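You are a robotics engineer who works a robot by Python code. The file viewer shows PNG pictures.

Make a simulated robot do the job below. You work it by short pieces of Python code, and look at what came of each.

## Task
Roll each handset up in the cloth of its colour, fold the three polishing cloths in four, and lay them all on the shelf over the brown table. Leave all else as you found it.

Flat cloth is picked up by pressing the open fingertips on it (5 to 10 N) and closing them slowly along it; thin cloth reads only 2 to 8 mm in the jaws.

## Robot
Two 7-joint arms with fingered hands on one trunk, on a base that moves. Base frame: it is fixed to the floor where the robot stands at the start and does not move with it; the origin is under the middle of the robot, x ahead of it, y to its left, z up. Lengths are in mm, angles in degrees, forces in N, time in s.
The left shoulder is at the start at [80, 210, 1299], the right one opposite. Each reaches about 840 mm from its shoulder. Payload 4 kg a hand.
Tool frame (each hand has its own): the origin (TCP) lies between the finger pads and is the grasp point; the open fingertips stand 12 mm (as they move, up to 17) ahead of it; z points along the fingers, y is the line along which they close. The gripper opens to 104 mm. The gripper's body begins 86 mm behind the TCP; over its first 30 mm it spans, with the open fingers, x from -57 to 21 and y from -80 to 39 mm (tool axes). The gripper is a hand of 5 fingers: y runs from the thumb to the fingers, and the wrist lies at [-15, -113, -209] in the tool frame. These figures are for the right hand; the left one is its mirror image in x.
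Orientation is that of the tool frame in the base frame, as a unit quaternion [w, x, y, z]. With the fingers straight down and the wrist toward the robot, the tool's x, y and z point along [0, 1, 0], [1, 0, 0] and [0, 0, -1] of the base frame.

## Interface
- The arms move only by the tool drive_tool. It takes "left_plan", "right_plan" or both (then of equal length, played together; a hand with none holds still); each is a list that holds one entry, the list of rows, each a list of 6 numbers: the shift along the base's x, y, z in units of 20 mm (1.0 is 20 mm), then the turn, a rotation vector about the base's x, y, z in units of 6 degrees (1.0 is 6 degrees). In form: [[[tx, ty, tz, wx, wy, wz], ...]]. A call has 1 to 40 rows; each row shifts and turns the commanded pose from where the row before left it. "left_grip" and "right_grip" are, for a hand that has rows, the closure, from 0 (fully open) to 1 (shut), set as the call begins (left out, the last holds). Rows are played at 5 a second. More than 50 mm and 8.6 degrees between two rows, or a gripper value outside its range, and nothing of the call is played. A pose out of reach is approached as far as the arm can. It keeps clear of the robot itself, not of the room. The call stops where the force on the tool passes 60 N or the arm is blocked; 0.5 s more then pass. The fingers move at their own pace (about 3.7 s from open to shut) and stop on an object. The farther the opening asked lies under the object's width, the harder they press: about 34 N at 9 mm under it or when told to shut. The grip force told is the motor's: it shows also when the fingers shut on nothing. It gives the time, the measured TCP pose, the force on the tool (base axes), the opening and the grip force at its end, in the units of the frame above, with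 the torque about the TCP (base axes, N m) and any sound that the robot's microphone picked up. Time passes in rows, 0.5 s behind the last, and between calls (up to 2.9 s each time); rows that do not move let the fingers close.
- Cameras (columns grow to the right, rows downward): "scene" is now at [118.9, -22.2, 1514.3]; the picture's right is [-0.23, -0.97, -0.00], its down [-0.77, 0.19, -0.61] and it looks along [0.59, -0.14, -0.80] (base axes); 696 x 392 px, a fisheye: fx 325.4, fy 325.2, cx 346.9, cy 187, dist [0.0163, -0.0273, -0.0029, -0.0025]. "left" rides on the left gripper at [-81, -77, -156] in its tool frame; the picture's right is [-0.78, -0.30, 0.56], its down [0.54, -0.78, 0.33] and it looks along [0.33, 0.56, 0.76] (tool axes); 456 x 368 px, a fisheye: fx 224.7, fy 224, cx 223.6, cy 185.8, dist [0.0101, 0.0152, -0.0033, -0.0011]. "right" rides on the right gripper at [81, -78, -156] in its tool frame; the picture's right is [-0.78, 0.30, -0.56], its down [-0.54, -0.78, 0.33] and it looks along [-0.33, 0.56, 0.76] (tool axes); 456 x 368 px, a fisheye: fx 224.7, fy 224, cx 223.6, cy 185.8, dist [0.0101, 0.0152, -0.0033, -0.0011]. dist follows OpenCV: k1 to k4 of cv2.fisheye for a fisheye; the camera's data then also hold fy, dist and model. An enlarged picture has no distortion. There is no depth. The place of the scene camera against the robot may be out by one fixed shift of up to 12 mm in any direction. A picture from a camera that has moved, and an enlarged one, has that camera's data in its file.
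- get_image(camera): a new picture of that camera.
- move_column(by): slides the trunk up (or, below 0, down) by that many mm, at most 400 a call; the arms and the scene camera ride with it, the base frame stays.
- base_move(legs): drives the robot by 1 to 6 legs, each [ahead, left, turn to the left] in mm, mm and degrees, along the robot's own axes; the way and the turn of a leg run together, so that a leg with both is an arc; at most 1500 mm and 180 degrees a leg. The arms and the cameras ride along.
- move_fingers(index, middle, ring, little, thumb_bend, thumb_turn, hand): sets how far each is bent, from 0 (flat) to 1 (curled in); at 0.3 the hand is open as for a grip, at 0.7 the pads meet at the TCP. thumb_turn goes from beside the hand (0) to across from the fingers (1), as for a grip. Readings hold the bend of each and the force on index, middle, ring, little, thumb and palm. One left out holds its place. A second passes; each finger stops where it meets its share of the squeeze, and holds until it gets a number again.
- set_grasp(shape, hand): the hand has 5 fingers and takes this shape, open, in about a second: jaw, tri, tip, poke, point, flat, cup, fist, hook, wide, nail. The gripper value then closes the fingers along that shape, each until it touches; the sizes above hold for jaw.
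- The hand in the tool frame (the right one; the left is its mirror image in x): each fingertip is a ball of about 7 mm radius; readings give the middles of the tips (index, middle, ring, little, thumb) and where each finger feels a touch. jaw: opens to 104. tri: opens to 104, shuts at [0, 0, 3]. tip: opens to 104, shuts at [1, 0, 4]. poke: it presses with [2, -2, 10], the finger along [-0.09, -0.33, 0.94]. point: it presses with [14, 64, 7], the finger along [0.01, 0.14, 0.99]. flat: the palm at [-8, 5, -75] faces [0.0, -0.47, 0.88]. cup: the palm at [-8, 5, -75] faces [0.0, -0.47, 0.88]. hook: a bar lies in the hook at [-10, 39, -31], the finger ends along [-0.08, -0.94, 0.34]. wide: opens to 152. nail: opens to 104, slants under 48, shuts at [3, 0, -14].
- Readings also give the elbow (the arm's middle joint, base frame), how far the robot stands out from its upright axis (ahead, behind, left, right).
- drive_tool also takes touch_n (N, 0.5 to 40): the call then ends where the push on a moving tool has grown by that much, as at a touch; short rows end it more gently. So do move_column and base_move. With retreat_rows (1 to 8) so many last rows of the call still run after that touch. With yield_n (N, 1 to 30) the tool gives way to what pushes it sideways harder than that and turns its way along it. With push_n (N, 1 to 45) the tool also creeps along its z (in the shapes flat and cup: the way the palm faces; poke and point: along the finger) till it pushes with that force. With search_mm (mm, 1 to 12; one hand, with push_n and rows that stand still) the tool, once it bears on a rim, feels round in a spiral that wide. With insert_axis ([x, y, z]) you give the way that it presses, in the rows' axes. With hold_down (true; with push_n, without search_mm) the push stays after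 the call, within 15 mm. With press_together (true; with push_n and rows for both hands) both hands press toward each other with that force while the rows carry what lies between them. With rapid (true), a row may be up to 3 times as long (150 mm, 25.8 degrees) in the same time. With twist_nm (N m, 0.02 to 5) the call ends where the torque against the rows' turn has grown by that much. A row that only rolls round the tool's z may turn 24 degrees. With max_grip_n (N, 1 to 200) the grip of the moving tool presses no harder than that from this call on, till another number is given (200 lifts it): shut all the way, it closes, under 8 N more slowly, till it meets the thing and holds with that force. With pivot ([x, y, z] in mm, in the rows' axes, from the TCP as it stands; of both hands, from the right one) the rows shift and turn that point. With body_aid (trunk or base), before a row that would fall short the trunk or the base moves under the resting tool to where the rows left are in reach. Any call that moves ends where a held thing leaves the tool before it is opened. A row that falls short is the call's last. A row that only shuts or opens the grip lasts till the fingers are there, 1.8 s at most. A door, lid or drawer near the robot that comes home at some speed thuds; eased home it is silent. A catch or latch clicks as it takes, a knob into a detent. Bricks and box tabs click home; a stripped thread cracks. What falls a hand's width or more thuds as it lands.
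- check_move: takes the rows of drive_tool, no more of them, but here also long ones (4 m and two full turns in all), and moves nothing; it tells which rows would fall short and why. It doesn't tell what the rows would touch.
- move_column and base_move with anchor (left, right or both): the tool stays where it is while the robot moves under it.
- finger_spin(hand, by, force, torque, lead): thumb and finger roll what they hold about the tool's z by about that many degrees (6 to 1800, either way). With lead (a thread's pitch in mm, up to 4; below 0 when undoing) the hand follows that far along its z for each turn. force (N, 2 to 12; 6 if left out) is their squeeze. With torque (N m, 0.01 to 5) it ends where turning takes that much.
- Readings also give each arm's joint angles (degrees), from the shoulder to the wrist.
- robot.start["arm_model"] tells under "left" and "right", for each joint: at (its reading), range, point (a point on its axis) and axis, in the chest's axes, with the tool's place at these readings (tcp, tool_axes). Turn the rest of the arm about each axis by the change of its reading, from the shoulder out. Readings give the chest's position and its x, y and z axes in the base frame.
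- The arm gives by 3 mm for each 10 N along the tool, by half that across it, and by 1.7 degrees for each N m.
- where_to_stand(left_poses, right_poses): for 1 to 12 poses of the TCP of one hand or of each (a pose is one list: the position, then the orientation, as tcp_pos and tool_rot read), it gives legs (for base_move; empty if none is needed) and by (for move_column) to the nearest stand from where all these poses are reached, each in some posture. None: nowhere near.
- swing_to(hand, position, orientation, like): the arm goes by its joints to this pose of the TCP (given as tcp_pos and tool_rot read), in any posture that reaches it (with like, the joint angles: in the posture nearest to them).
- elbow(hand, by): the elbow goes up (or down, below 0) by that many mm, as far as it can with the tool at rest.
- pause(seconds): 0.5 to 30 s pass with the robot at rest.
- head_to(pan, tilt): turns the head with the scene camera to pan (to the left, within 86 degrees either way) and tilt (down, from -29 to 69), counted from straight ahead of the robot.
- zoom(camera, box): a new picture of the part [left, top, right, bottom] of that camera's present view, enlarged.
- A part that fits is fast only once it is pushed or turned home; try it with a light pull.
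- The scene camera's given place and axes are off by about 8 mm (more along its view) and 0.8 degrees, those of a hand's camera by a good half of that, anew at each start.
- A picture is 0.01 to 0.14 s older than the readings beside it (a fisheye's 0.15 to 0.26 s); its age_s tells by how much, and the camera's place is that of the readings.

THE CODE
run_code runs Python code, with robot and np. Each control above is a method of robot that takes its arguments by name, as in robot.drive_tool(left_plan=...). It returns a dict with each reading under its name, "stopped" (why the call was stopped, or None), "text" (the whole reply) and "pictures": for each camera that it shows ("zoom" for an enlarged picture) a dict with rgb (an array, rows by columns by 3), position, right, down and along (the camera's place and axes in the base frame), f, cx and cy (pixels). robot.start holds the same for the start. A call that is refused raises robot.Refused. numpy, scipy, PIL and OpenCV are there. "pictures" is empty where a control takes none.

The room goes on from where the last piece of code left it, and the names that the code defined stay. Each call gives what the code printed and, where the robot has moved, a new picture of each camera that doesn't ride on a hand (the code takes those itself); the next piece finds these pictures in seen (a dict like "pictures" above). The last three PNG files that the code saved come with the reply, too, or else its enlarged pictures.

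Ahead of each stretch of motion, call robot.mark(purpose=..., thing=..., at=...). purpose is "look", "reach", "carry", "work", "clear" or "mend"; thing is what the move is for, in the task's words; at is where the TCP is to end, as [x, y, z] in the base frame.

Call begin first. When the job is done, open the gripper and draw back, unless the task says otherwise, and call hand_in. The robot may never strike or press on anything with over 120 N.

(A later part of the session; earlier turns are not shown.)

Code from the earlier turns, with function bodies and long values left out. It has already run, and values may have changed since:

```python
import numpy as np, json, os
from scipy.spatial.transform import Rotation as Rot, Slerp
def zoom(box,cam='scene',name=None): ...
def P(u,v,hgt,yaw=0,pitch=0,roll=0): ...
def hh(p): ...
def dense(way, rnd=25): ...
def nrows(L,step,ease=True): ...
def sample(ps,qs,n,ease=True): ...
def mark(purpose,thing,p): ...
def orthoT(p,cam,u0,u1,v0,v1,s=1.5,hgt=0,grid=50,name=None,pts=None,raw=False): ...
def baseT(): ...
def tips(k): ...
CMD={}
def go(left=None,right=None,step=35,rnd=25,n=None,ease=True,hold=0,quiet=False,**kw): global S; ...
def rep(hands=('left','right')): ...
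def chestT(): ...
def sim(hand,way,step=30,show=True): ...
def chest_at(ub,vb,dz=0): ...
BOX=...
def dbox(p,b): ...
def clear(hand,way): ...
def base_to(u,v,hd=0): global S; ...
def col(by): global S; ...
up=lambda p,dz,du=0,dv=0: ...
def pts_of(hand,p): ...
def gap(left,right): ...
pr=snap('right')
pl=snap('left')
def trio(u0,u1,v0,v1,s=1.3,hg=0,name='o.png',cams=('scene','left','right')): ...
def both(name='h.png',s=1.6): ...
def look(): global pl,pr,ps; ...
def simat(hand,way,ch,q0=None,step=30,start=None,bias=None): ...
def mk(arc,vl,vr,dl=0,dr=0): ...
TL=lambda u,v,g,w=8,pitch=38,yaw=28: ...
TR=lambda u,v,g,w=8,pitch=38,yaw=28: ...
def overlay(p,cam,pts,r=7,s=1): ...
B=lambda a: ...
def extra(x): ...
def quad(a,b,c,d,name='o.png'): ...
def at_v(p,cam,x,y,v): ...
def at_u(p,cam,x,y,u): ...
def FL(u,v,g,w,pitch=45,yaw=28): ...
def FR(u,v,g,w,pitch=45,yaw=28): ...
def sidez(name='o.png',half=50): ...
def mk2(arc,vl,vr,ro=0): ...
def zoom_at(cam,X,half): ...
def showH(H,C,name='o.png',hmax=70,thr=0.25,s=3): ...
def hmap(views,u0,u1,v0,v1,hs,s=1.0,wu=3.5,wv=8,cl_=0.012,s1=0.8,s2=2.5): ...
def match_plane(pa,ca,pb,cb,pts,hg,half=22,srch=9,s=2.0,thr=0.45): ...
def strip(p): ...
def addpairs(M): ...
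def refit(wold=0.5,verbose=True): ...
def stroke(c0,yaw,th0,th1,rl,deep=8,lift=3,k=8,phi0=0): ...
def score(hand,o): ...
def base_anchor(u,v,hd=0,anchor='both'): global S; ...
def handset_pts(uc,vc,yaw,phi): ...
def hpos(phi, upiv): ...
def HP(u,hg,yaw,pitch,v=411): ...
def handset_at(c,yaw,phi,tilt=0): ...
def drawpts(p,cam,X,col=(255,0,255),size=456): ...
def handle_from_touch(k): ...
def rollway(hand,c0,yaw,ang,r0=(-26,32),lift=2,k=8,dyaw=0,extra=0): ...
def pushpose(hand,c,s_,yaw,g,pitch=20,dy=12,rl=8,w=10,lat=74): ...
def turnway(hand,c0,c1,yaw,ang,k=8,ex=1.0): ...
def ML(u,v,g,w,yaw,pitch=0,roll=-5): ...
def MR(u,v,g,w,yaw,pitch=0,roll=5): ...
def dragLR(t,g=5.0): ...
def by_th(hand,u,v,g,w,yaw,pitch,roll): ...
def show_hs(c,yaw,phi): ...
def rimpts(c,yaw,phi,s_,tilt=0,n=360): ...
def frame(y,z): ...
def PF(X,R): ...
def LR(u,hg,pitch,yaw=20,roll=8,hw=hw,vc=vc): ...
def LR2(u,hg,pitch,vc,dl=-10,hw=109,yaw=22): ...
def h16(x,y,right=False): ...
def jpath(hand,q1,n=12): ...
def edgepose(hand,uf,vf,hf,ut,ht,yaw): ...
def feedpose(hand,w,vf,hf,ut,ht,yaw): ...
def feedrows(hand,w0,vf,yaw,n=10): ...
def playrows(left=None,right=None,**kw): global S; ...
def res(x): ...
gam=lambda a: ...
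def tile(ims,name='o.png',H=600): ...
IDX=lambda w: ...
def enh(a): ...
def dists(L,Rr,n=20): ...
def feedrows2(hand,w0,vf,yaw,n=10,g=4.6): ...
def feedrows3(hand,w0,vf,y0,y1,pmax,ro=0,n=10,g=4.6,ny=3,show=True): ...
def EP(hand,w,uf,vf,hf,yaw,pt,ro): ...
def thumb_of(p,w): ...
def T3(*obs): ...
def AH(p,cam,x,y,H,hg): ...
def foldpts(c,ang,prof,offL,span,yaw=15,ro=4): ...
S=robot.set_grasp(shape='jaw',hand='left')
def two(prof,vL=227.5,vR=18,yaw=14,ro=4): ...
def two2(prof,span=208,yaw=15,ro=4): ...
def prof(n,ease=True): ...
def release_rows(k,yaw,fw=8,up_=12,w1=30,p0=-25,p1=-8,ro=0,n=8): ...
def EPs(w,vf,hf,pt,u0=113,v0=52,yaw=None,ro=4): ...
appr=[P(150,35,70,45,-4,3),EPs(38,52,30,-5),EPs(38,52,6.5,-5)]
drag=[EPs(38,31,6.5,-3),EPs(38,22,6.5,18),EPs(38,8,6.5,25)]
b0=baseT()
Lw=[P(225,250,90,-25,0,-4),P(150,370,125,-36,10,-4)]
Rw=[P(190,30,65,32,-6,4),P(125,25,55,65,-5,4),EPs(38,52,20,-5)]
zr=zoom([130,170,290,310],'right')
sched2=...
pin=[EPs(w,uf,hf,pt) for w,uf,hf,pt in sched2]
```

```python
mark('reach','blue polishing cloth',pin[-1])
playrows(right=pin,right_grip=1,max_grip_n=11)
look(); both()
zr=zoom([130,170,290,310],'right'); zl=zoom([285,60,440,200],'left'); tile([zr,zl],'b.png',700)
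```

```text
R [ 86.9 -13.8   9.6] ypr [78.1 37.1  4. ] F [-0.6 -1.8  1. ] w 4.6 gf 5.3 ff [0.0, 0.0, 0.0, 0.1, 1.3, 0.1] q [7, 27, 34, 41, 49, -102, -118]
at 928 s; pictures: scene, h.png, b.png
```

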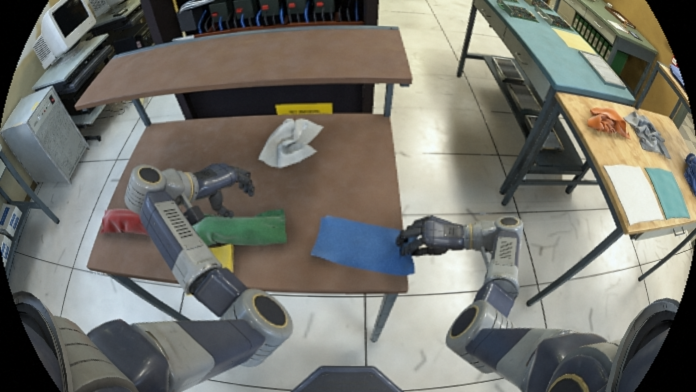

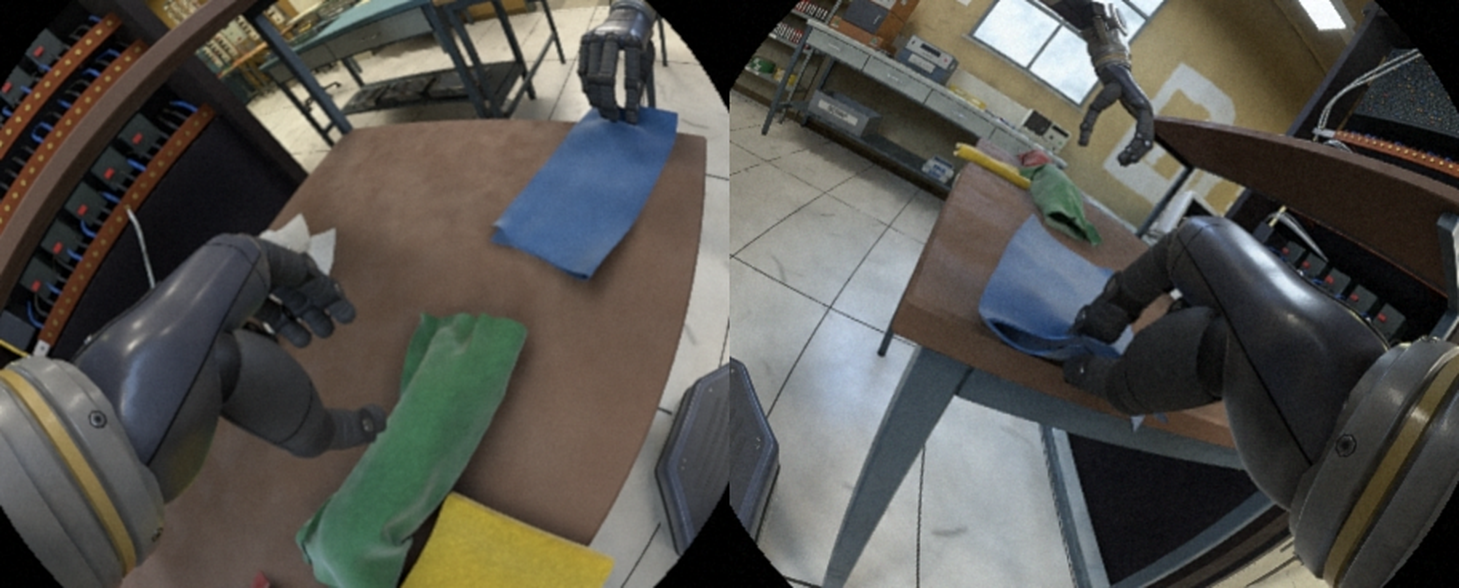

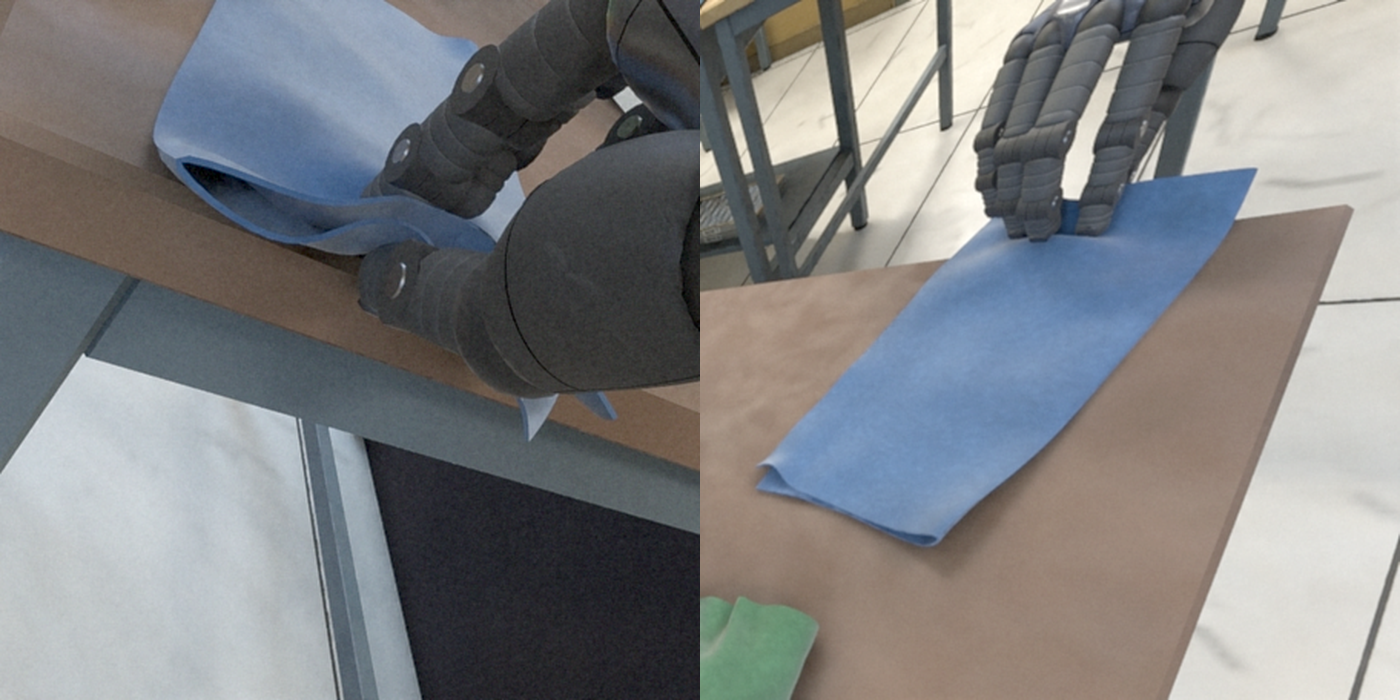

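```python
nl=AH(zl,'left',935-700,546,700,3); fl=AH(zl,'left',757-700,488,700,1); fl2=AH(zl,'left',758-700,465,700,8); print(nl,fl,fl2)
p0,R0=CMD['right']
playrows(right=[(p0+[0,-1,1.5],R0),(p0+[0,-1,3],R0),(p0+[0,-1,5],R0),(p0+[0,-1,7],R0)],right_grip=1,max_grip_n=11)
print(S['right_fingertips'])
```

```text
[ 84.  213.8   3. ] [189.7 196.1   1. ] [193.4 183.2   8. ]
R [ 86.8 -14.4  16.2] ypr [78.  37.   4.1] F [-1.1 -1.8 -0.5] w 3.4 gf 6.8 ff [0.0, 0.0, 0.0, 0.0, 0.0, 0.1] q [7, 27, 34, 43, 50, -103, -117]
[[5.9, 7.1, 4.7], [-10.3, 20.5, 3.1], [-28.2, 8.2, 0.3], [-42.0, 9.1, -12.1], [-1.0, -4.9, 3.3]]
at 930 s; pictures: scene
```

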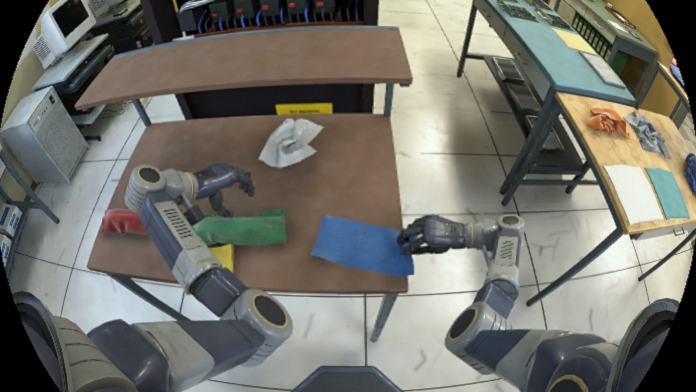

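```python
print({k:v for k,v in S.items() if 'right' in k and 'bend' in k})
S=robot.move_fingers(middle=0.74,hand='right'); rep(['right']); print(S['right_fingertips'])
print({k:v for k,v in S.items() if 'right' in k and 'bend' in k})
```

```text
{'right_bend': [0.66, 0.59, 0.7, 0.7, 0.7, 1.0]}
R [ 86.9 -14.6  16.2] ypr [78.1 37.1  4. ] F [-1.2 -1.9 -0.5] w 0.4 gf 0.1 ff [0.0, 0.0, 0.0, 0.0, 0.1, 0.0] q [7, 27, 34, 43, 50, -103, -117]
[[6.6, 7.7, 6.2], [-10.8, 8.2, 1.0], [-28.2, 8.2, 0.3], [-42.0, 9.1, -12.1], [-0.3, -4.3, 2.9]]
{'right_bend': [0.65, 0.7, 0.7, 0.7, 0.7, 1.0]}
at 932 s; pictures: scene
```

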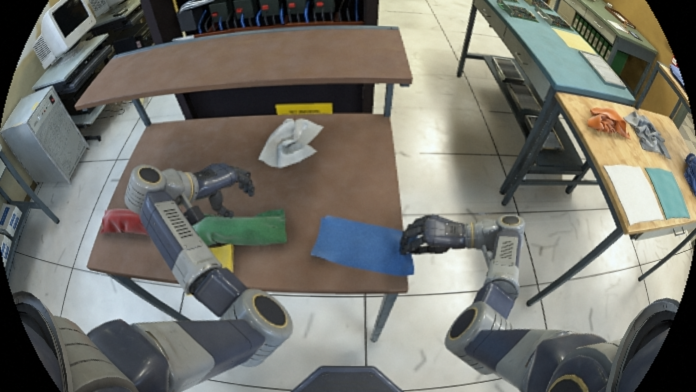

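```python
playrows(right=[CMD['right']]*4,right_grip=1,max_grip_n=11)
print(S['right_fingertips'],S['right_bend'])
look(); zr=zoom([130,170,290,310],'right'); zl=zoom([285,60,440,200],'left'); tile([zr,zl],'b.png',700)
```

```text
R [ 86.8 -14.6  16.2] ypr [78.1 37.1  4. ] F [-1.1 -1.8 -0.5] w 0.0 gf 10.7 ff [0.0, 0.1, 0.0, 0.0, 0.0, 0.0] q [7, 27, 34, 43, 50, -103, -117]
[[8.5, 6.7, 5.8], [-10.9, 11.2, 2.9], [-28.2, 1.3, 0.6], [-43.0, 5.4, -12.7], [-2.3, -4.0, 3.0]] [0.66, 0.68, 0.71, 0.71, 0.7, 1.0]
at 933 s; pictures: scene, b.png
```

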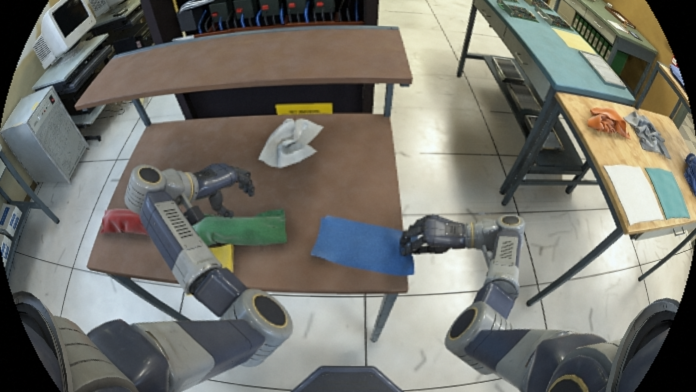

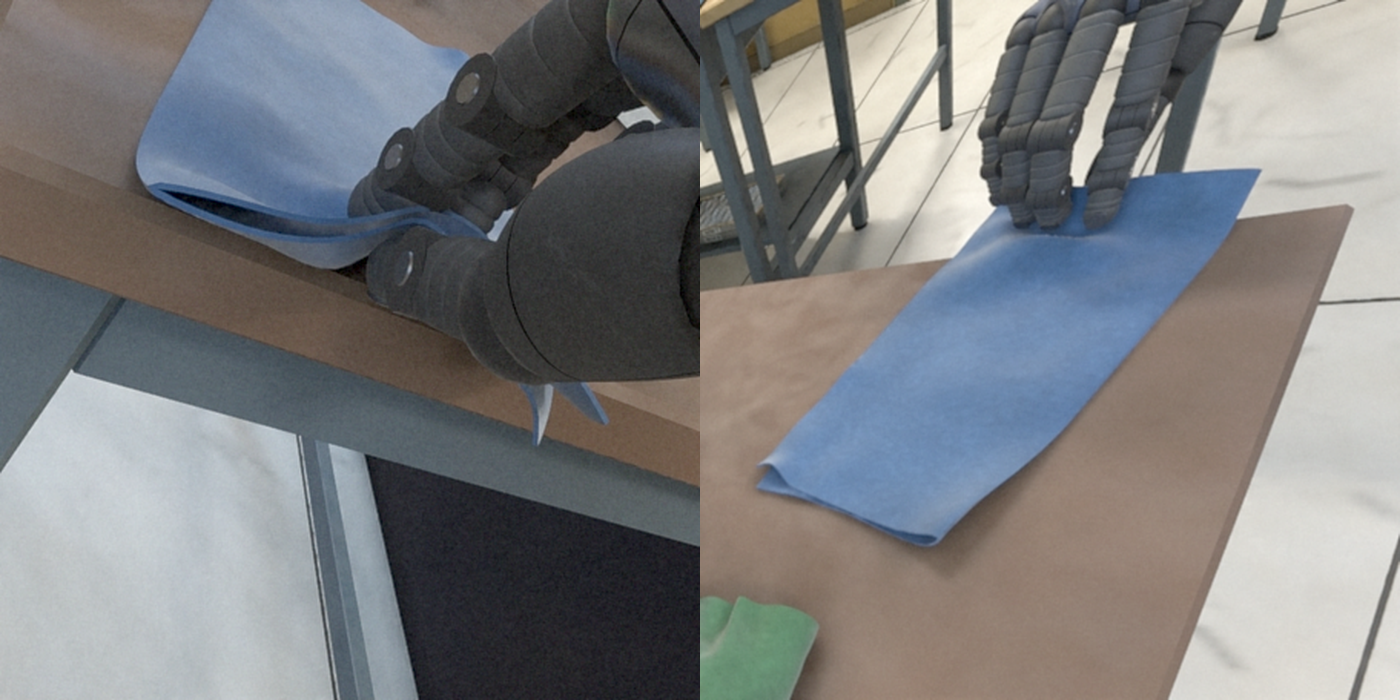

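```python
Y=77
arcB=[P(91,2,52,Y,30,3),P(100,45,97,Y,15,2),P(113,103,99,Y,0,0),P(123,146,60,Y,-15,0),P(126,161,41,Y,-23,0),P(128,169,23,Y,-29,0)]
o=sim('right',arcB); gap([CMD['left']],arcB)
mark('work','blue polishing cloth',arcB[-1])
go(right=arcB,step=22)
look()
zr=zoom([100,140,290,320],'right'); zl=zoom([285,70,430,200],'left'); zs=zoom([300,195,390,280],'scene')
tile([zr,zl,zs],'o.png',560)
```

```text
end [-32.  45.   7.  41.   1. -80. -50.   0.] min [ -32.   21.    7.   41.    1. -103. -117.    0.] max [  7.  45.  34.  80.  51. -80. -50.   0.] elbow [-124.3   30.3  266.1]
hand gap min 107 at 30 end 107
R [127.2 170.5  23.7] ypr [ 76.6 -29.2  -0.3] F [-3.2 -0.6  3.5] w 0.0 gf 11.2 ff [0.1, 0.1, 0.0, 0.1, 0.0, 0.0] q [-33, 44, 7, 42, 1, -81, -50]
at 936 s; pictures: scene, o.png
```

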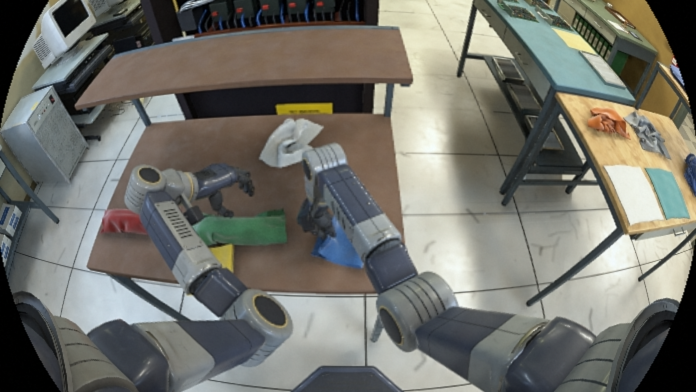

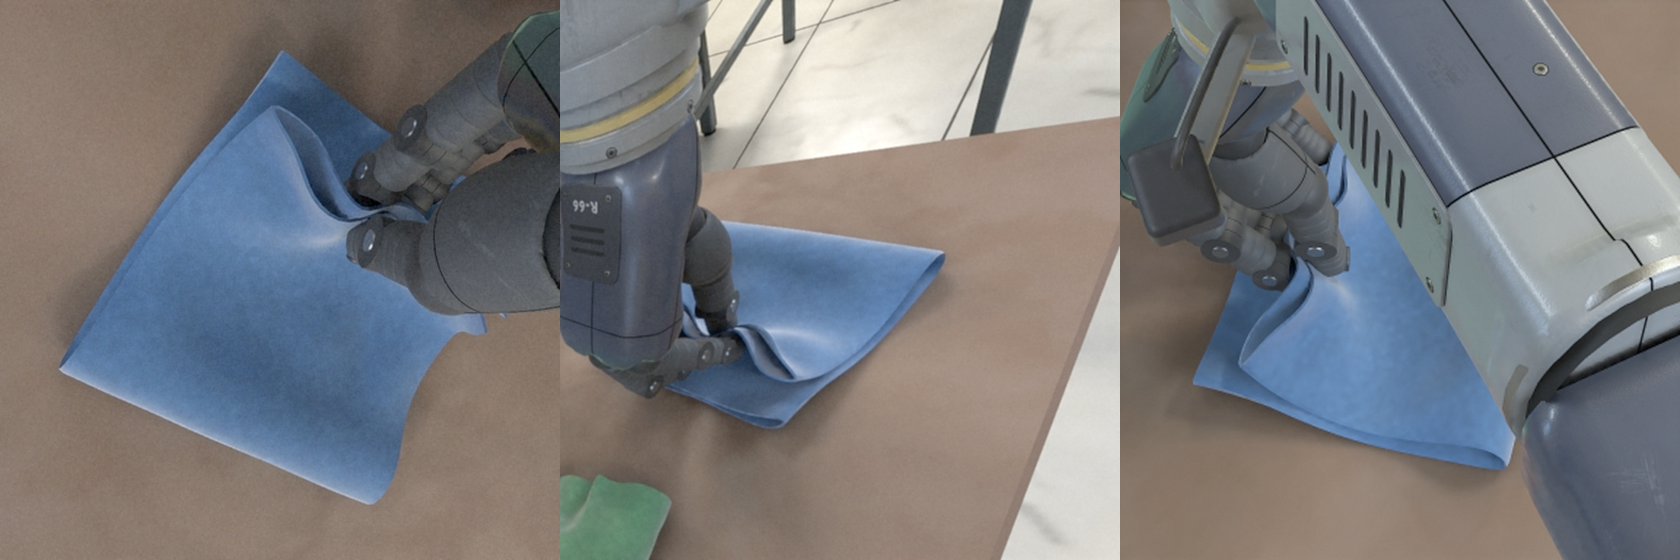

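```python
Rw=release_rows('right',77,fw=12,up_=12,w1=40,p0=-29,p1=-6,n=10)
mark('clear','blue polishing cloth',Rw[-1])
playrows(right=Rw,right_grip=1-40/104)
look()
zr=zoom([80,140,290,350],'right'); zl=zoom([285,70,430,200],'left'); zs=zoom([300,195,390,280],'scene')
tile([zr,zl,zs],'o.png',560)
```

```text
R [135.5 205.4  35.8] ypr [76.9 -6.1  0.1] F [-0.3 -0.7  0.7] w 39.9 gf 0.1 ff [0.0, 0.0, 0.0, 0.0, 0.1, 0.1] q [-33, 36, 17, 54, 17, -74, -61]
at 939 s; pictures: scene, o.png
```

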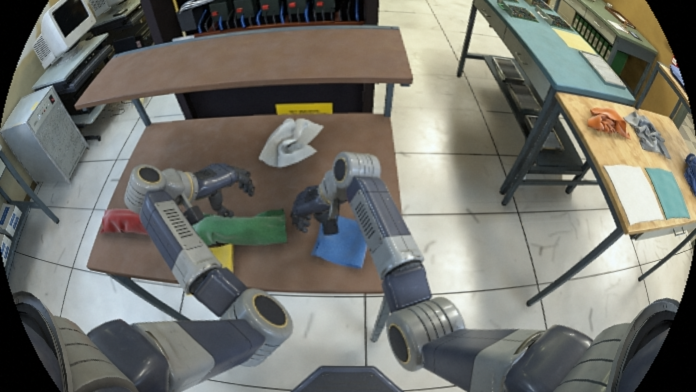

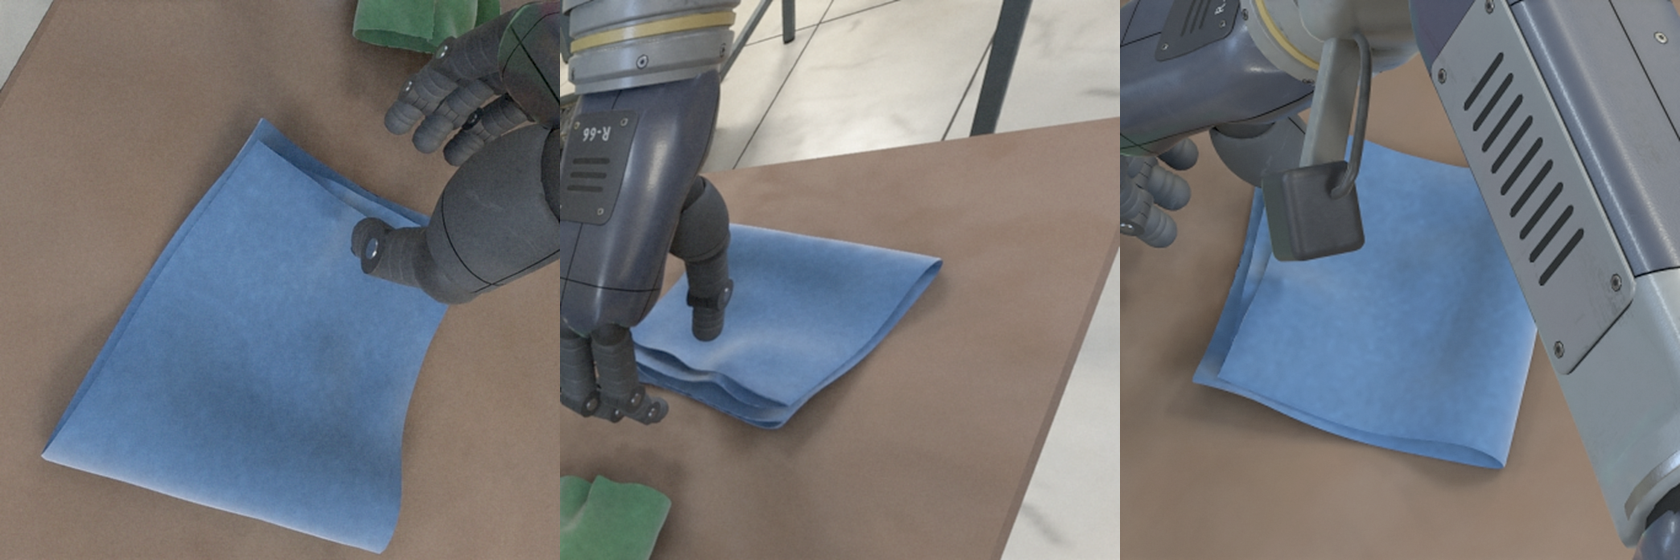

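```python
for x,y,hg in [(262,118,4),(42,456,8),(383,552,8)]: print(AH(zr,'right',x,y,560,hg).round(1))
zg=zoom([250,105,335,180],'scene'); tile([zg],'a.png',900)
orthoT(zg,'scene',330,580,190,430,s=3.6,name='o.png',grid=25,hgt=2)
```

```text
[ 80.9 219.7   4. ]
[48.6 99.   8. ]
[174.2  65.7   8. ]
at 939 s; pictures: a.png, o.png
```

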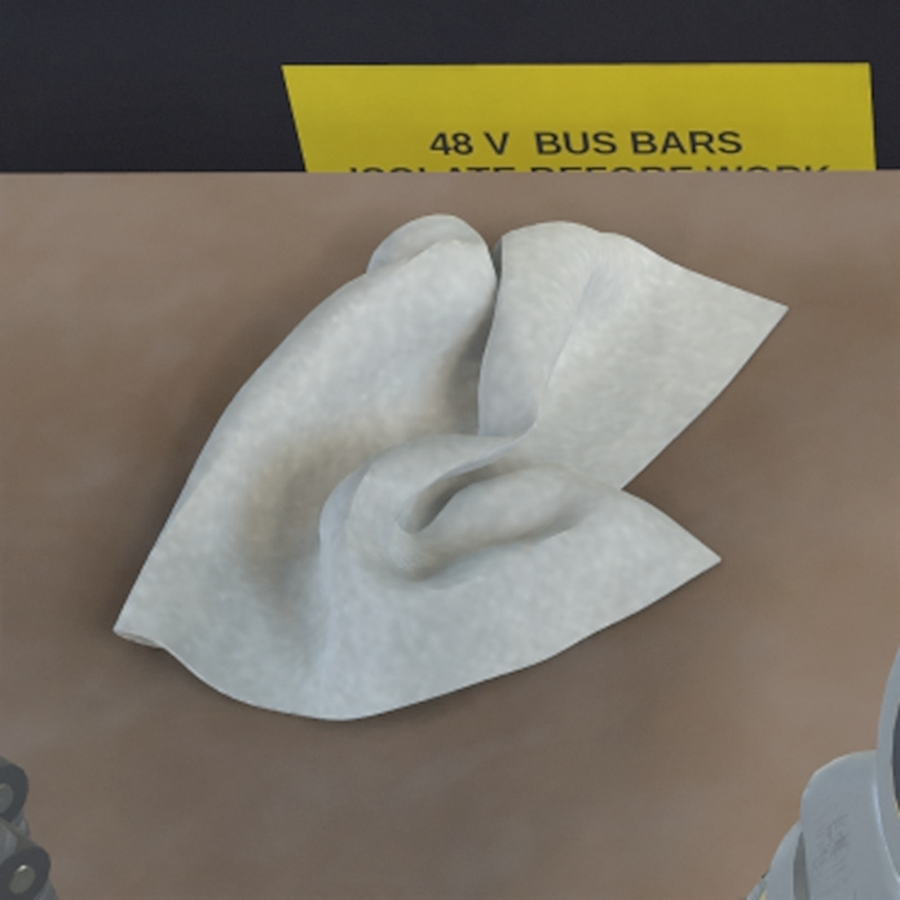

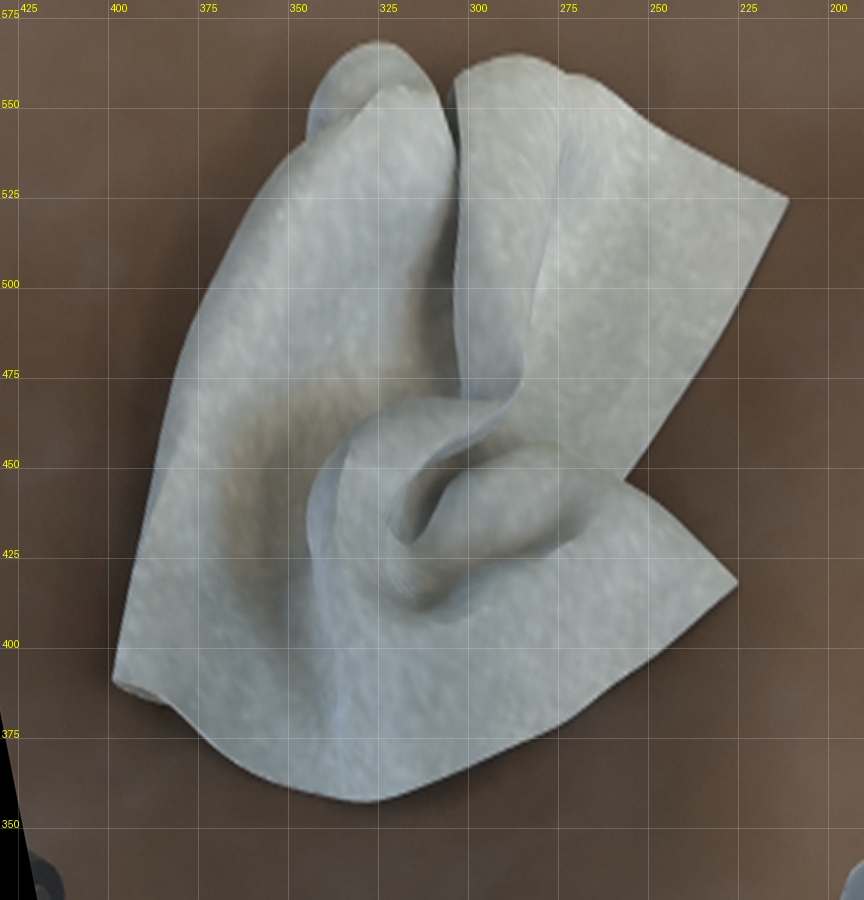

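```python
print(BOX)
def chest_hd(ub,vb,hd,dz=0):
    c,A=chestT(); b=baseT(); Rz=Rot.from_euler('z',hd-b[2],degrees=True).as_matrix()
    d=Rz@np.r_[c[:2]-b[:2],0]
    return (np.array([ub+d[0],vb+d[1],c[2]+dz]),Rz@A)
c,A=chestT(); print(c,A)
def armclear(hand,tp,el):
    sg=1 if hand=='right' else -1
    wr=hh(tp[0]+tp[1].apply([-15*sg,-113,-209]))
    return min(min(dbox(wr+(el-wr)*f,b) for b in BOX) for f in np.linspace(0,1,12))-55
for ub,vb,hd,dz,yw,pt in [(-290,200,25,0,45,-4),(-290,170,20,0,40,-4),(-290,150,25,0,40,-4),(-290,170,20,-80,40,-4),(-290,150,15,-120,40,-4),(-290,135,0,-200,40,-4)]:
    tp=EP('right',38,428,249,4.5,yw,pt,3)
    o=simat('right',[tp],chest_hd(ub,vb,hd,dz),start=P(250,100,100,35,5))
    print(ub,vb,hd,dz,o[-1].round(),'armclear',round(armclear('right',tp,o[-1][8:11])))
for ub,vb,hd,dz,yw,pt in [(-290,135,0,0,10,-4),(-290,135,0,-60,10,-4)]:
    tp=EP('left',38,420,262,4.5,yw,pt,3)
    o=simat('left',[tp],chest_hd(ub,vb,hd,dz),start=P(250,330,100,-25,5))
    print('L',ub,vb,hd,dz,o[-1].round(),'armclear',round(armclear('left',tp,o[-1][8:11])))
```

```text
[((336, 0, 299), (585, 903, 321)), ((352, 0, 268), (585, 32, 299)), ((352, 872, 268), (585, 903, 299)), ((555, 0, 0), (590, 32, 321)), ((555, 872, 0), (590, 903, 321))]
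[-365.7  133.3 1314. ] [[ 1.  0.  0.]
 [-0.  1.  0.]
 [-0. -0.  1.]]
-290 200 25 0 [  1.  48.  36.  34.   2. -55. -52.   0.  55. 139. 279.] armclear 14
-290 170 20 0 [ -5.  52.  31.  23.  -2. -47. -39.   0.  55. 104. 297.] armclear 14
-290 150 25 0 [ -4.  49.  34.  30.  -3. -49. -38.   0.  52. 106. 285.] armclear 15
-290 170 20 -80 [ -9.  52.  29.  41.  -2. -62. -35.   0.  45. 115. 213.] armclear 18
-290 150 15 -120 [-13.  58.  25.  36.  -3. -63. -29.   0.  50.  92. 201.] armclear 18
-290 135 0 -200 [-21.  89.  17.   2.  -2. -48. -22. 110.  64.  39. 271.] armclear 16
L -290 135 0 0 [-16.  56.  58.  23. -33. -39. -23.   0.  15. 262. 316.] armclear 26
L -290 135 0 -60 [-22.  56.  56.  38. -28. -51. -24.   0.   7. 240. 257.] armclear 26
at 939 s; pictures: none, as the robot has not moved
```

```python
Rw=[P(140,190,85,72,0),P(140,90,130,50,6),P(135,5,130,20,5,3)]
Lw=[P(150,335,125,-36,8,-4),P(135,195,95,-35,2,-4),P(129,143,48,-34,0,-4),P(129,141,24,-34,0,-4)]
sim('right',Rw); sim('left',Lw); gap(Lw,Rw)
o=simat('left',[P(72,172,14,-24,0,-4),P(40,235,14,-20,0,-4),P(40,325,14,-20,0,-4)],chestT(),start=Lw[-1],q0=[-42,28,38,66,4,-58,-32]); print(o.min(0).round(),o.max(0).round())
```

```text
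end [-30.  13.  32. 101.  12. -74. -22.   0.] min [-32.  13.  17.  53.  12. -80. -62.   0.] max [-29.  37.  32. 101.  22. -73. -22.   0.] elbow [-249.4  -40.8  197.3]
end [-64.  27.  67.  77.   2. -61. -40.   0.] min [-64.  27.  66.  77.   1. -94. -74.   0.] max [-23.  34.  67.  92.  16. -61. -39.   0.] elbow [-249.  222.  221.]
hand gap min 56 at 8 end 81
[ -58.  -16.   39.   77.    7.  -60.  -28.    0. -356.  276.  192.] [ -48.   18.   52.  100.   29.  -53.   -2.    0. -244.  411.  207.]
at 939 s; pictures: none, as the robot has not moved
```

```python
mark('reach','blue polishing cloth',P(129,141,14))
go(left=Lw,right=Rw,step=30)
go(left=[P(129,141,9.5,-34,0,-4)],n=4,touch_n=5)
print(tips('left').round(1))
look(); both()
```

```text
L [128.3 139.1  25.3] ypr [-34.1   0.1  -3.8] F [ 0.9 -0.1 -0.3] w 48.3 gf 0.1 ff [0.0, 0.1, 0.1, 0.0, 0.0, 0.0] q [-64, 26, 66, 78, 2, -61, -39]
R [133.6   5.5 130.8] ypr [20.1  4.9  2.9] F [0.4 2.4 3.1] w 39.9 gf 0.1 ff [0.0, 0.0, 0.0, 0.1, 0.0, 0.1] q [-29, 12, 30, 102, 12, -74, -21]
STOPPED: stopped in row 4 (left hand): the force on the tool changed by as much as was asked; the commanded pose now lies on the row's line, as far along as the tool got
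L [129.1 138.8  15.2] ypr [-34.1   0.6  -3.8] F [-1.1 -0.3  1.5] w 50.2 gf 0.0 ff [0.0, 0.0, 0.1, 0.0, 0.0, 0.1] q [-65, 26, 67, 76, 3, -59, -40]
["stopped in row 4 (left hand): the force on the tool changed by as much as was asked; the commanded pose now lies on the row's line, as far along as the tool got"]
[[151.  116.4  12.3]
 [161.3 129.6  11.1]
 [170.8 142.8  13.5]
 [182.2 156.1  25. ]
 [101.9 157.1  12.3]]
at 943 s; pictures: scene, h.png
```

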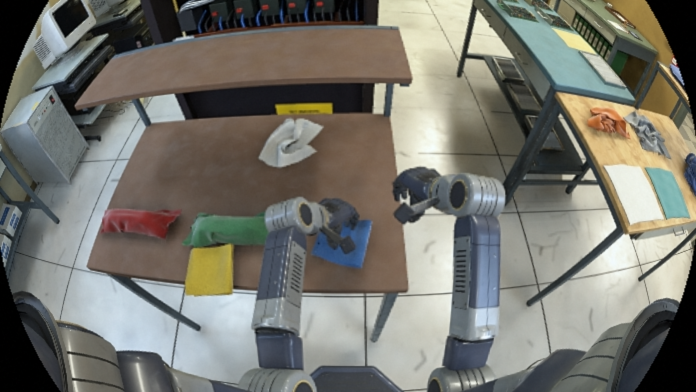

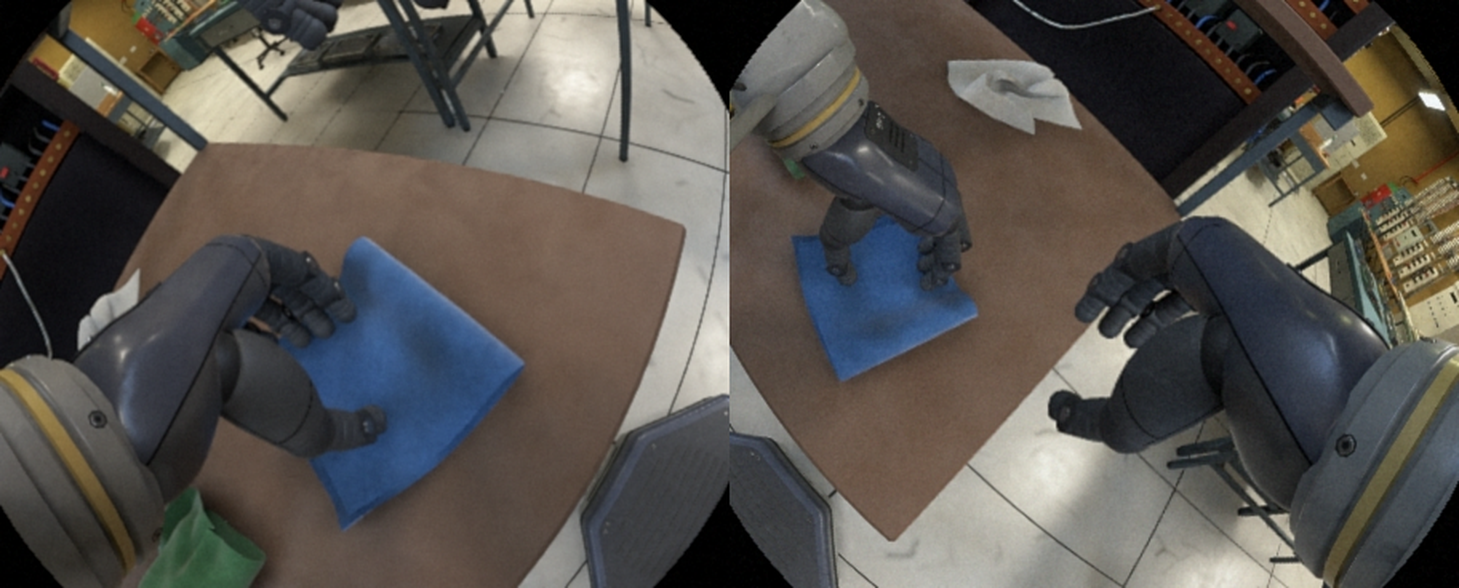

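```python
Lw=[P(128,140,13.6,-34,0,-4),P(92,152,13.6,-28,0,-4),P(50,185,13.6,-23,0,-4),P(38,230,13.6,-21,0,-4),P(37,320,13.6,-21,0,-4)]
mark('carry','blue polishing cloth',Lw[-1])
go(left=Lw,step=18,rnd=20)
look(); both()
```

```text
L [ 37.1 320.5  15.1] ypr [-21.1  -0.1  -4. ] F [ 0.8 -1.6  3. ] w 50.2 gf 0.1 ff [0.1, 0.1, 0.0, 0.0, 0.0, 0.1] q [-82, -34, 59, 99, 32, -45, 2]
at 947 s; pictures: scene, h.png
```

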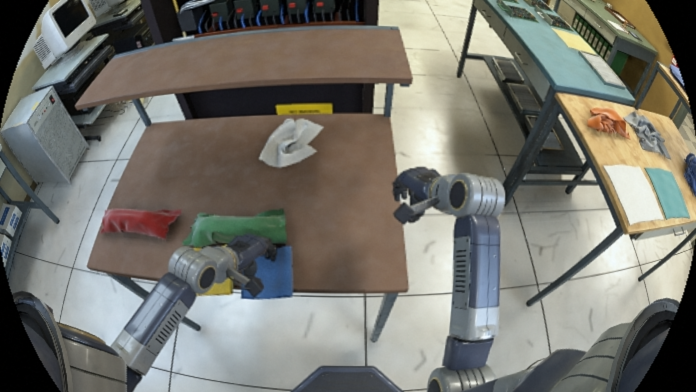

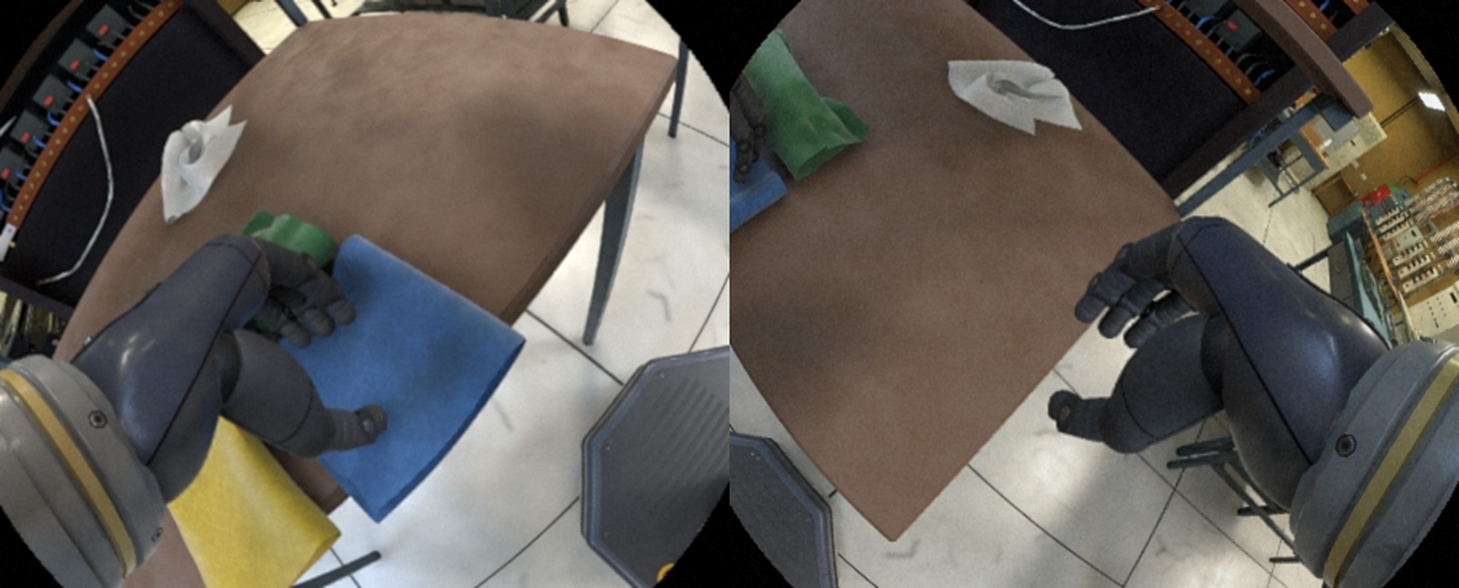

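```python
for x,y,hg in [(525,340,4),(357,235,8),(379,522,2),(339,535,3)]: print(AH(pl,'left',x,y,589,hg).round(1))
mark('clear','blue polishing cloth',P(75,310,130))
Lw=[P(37,321,50,-21,2,-4),P(90,300,135,-25,6,-4)]
sim('left',Lw)
go(left=Lw,step=30,left_grip=1-38/104)
print({k:v for k,v in S.items() if 'stand' in k})
mark('reach','grey polishing cloth',P(404,235,10))
base_to(-295,150,25)
rep(); look(); both()
```

```text
[-22.3 253.3   4. ]
[104.2 263.9   8. ]
[-33.6 370.9   2. ]
[-25.2 395.2   3. ]
end [-101.  -36.   85.  108.   40.  -59.    2.    0.] min [-101.  -36.   59.   99.   32.  -59.    1.    0.] max [-81. -33.  85. 108.  40. -45.   2.   0.] elbow [-274.5  522.5  252. ]
L [ 89.2 300.6 134.3] ypr [-25.    5.4  -4.2] F [ 1.1 -0.2 -2.2] w 38.0 gf 0.1 ff [0.0, 0.0, 0.0, 0.1, 0.1, 0.0] q [-101, -38, 84, 109, 40, -59, 3]
{'stands out': [570.0, 270.0, 470.0, 300.0]}
base None [-302.6  147.9   25.3] None
L [ 43.7 496.6 134.5] ypr [ 0.2  5.4 -4.1] F [ 0.2  0.2 -0.2] w 38.0 gf 0.0 ff [0.1, 0.0, 0.0, 0.1, 0.0, 0.0] q [-101, -38, 84, 109, 40, -59, 3]
R [209.3 248.4 131.8] ypr [45.4  5.   2.7] F [0.4 1.4 0.3] w 39.9 gf 0.0 ff [0.0, 0.1, 0.0, 0.1, 0.0, 0.1] q [-29, 13, 30, 102, 12, -75, -22]
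at 951 s; pictures: scene, h.png
```

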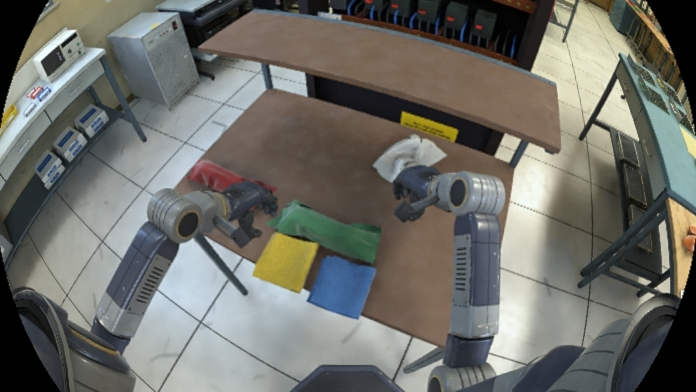

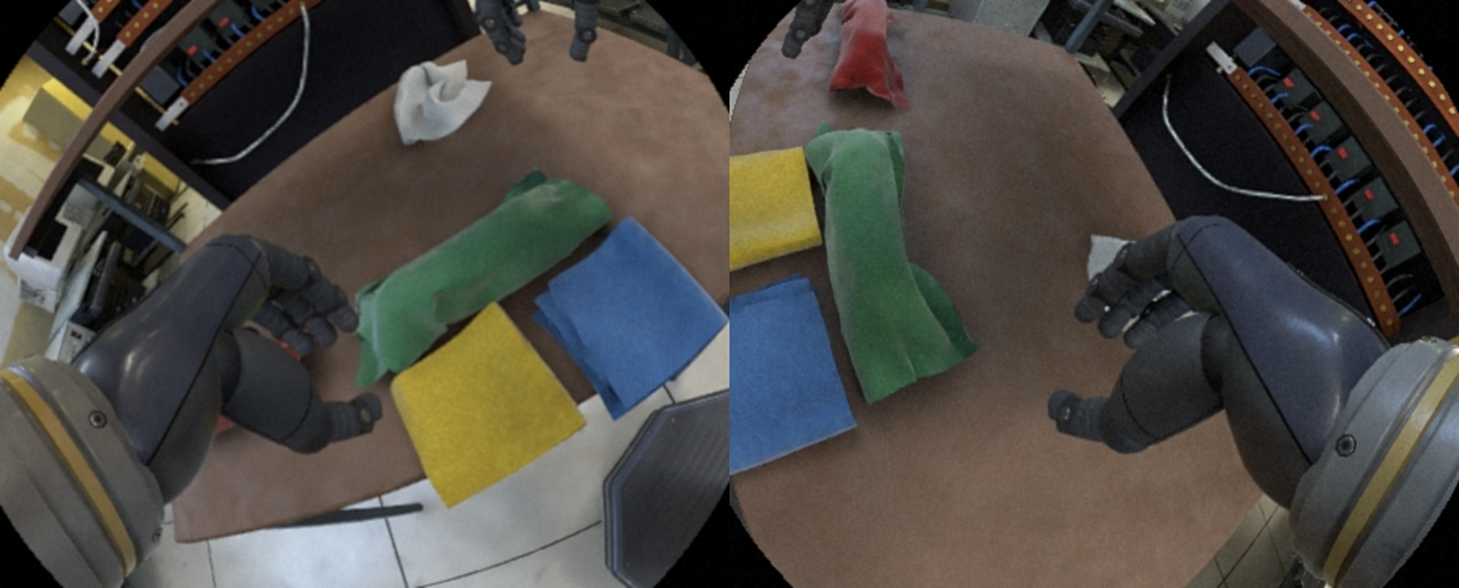

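```python
zl=zoom([238,25,318,105],'left'); tile([zl],'a.png',800)
def armpath(hand,way,step=20):
    o=simat(hand,way,chestT(),step=step)
    ps_,qs_=dense([CMD[hand]]+list(way),15); seq=sample(ps_,qs_,nrows(len(ps_)-1,step))
    print('err',o[:,7].max().round(),'end',o[-1].round(),'armclear',[round(armclear(hand,tp,r[8:11])) for tp,r in zip(seq,o)])
Rw=[EP('right',38,320,225,60,42,2,3),EP('right',38,385,232,22,44,0,3),EP('right',38,426,247,13,45,-2,3)]
armpath('right',Rw); clear('right',Rw)
```

```text
err 0.0 end [ -1.  49.  31.  30.   4. -51. -46.   0.  51.  98. 284.] armclear [146, 139, 125, 111, 97, 83, 71, 58, 44, 32, 24, 18, 13, 13, 12]
right clear (shelf, table): {'wrist': (13, 175), 'cam': (100, 157), 'neck': (78, 132), 'back': (100, 66), 'fing': (139, 30)}
at 951 s; pictures: a.png
```

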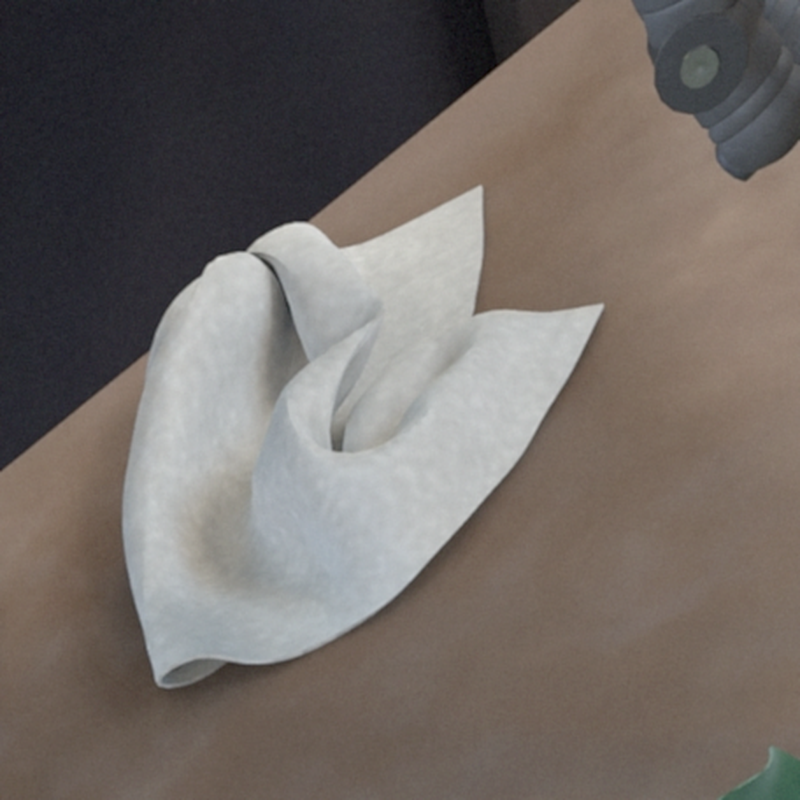

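```python
print('G1',T3((zl,'left',604,304,800),(zg,'scene',720,560,900)),AH(zl,'left',604,304,800,1.5))
print('side',T3((zl,'left',474,316,800),(zg,'scene',623,488,900)),'fold',T3((zl,'left',160,686,800),(zg,'scene',115,630,900)))
Rw=[EP('right',38,320,222,58,42,2,3),EP('right',38,380,226,20,44,0,3),EP('right',38,412,236,14,45,-2,3)]
go(right=Rw,step=25,right_grip=1-38/104)
look(); both()
print(tips('right').round(1))
```

```text
G1 (array([412.2, 223.9,   7.1]), array([0.8, 0.8])) [420.  219.9   1.5]
side (array([431.6, 253. ,  18.2]), array([0.2, 0.2])) fold (array([378.7, 392.2,  13.9]), array([1.6, 1.6]))
R [387.  225.7  18.5] ypr [44.9 -2.   3. ] F [ 0.1 -0.1  2.7] w 38.8 gf 0.1 ff [0.1, 0.0, 0.1, 0.0, 0.0, 0.0] q [-3, 44, 30, 40, 6, -55, -46]
[[401.2 248.4  14.2]
 [412.4 237.2  12.7]
 [425.6 225.4  14.9]
 [436.9 216.8  27.1]
 [366.6 207.7  16.3]]
at 953 s; pictures: scene, h.png
```

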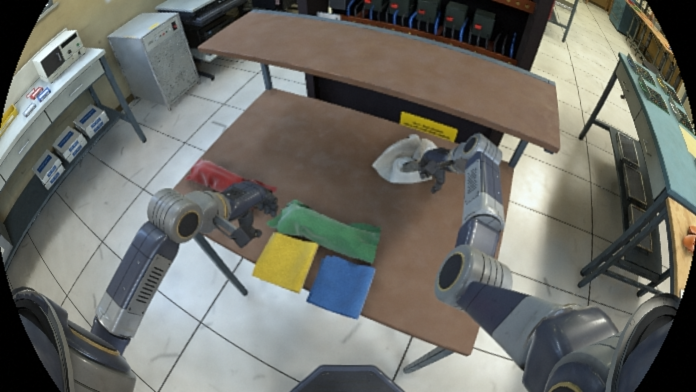

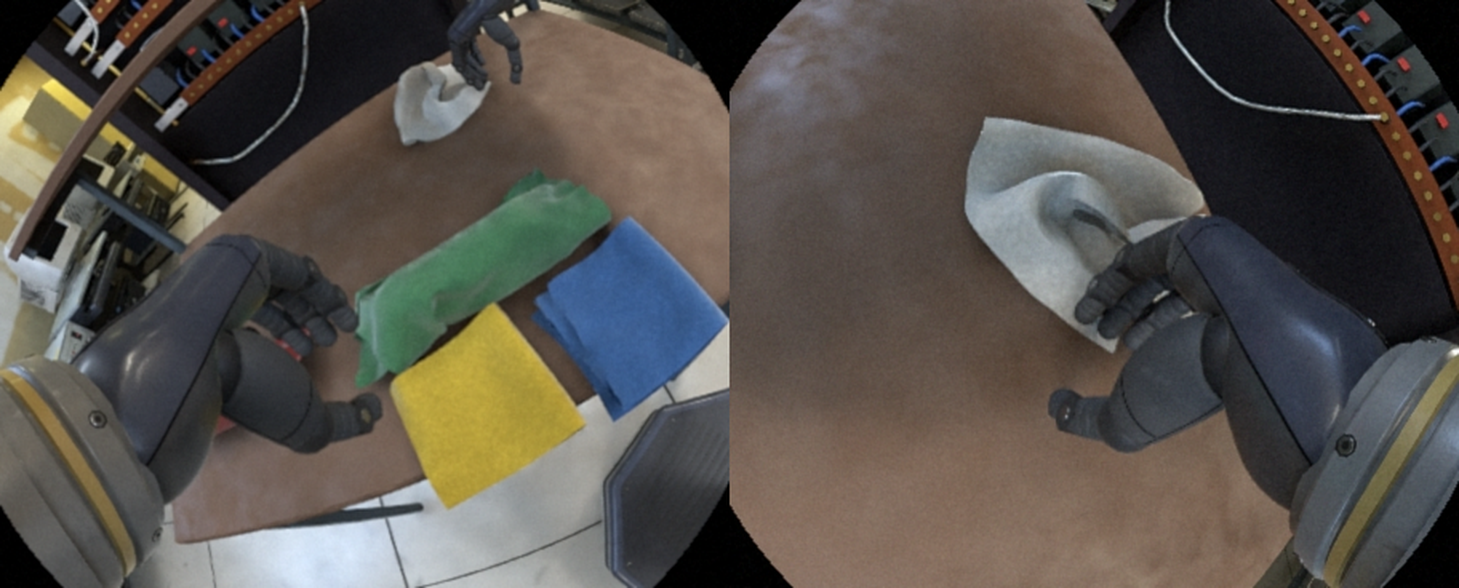

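```python
print('G1',AH(pr,'right',1114-730,352,589,2))
go(right=[EP('right',38,420,243,11,45,-3,3),EP('right',38,420,243,4.5,45,-4,3)],n=3,rnd=3)
Rw=[EP('right',38,385,190,4.5,42,-4,3),EP('right',38,320,95,4.5,34,-4,3)]
armpath('right',Rw)
mark('work','grey polishing cloth',Rw[-1])
go(right=Rw,step=18,rnd=30)
look(); both()
zs=zoom([375,135,495,235],'scene'); tile([zs],'a.png',800)
```

```text
G1 [417.6 222.8   2. ]
R [396.3 233.7  13.7] ypr [44.9 -3.8  3. ] F [-0.4 -0.8  6.2] w 38.0 gf 0.1 ff [0.1, 0.1, 0.0, 0.0, 0.1, 0.1] q [-1, 48, 29, 31, 4, -52, -44]
err 0.0 end [ -4.  19.  36.  75.  13. -67. -43.   0. -73.  46. 204.] armclear [15, 18, 19, 21, 25, 32, 38, 45, 54, 66, 74, 77]
R [295.7  91.9  14.3] ypr [34.2 -3.4  3.1] F [0.5 0.8 6.9] w 38.8 gf 0.0 ff [0.0, 0.1, 0.0, 0.0, 0.1, 0.0] q [-5, 19, 37, 76, 14, -67, -44]
at 958 s; pictures: scene, h.png, a.png
```

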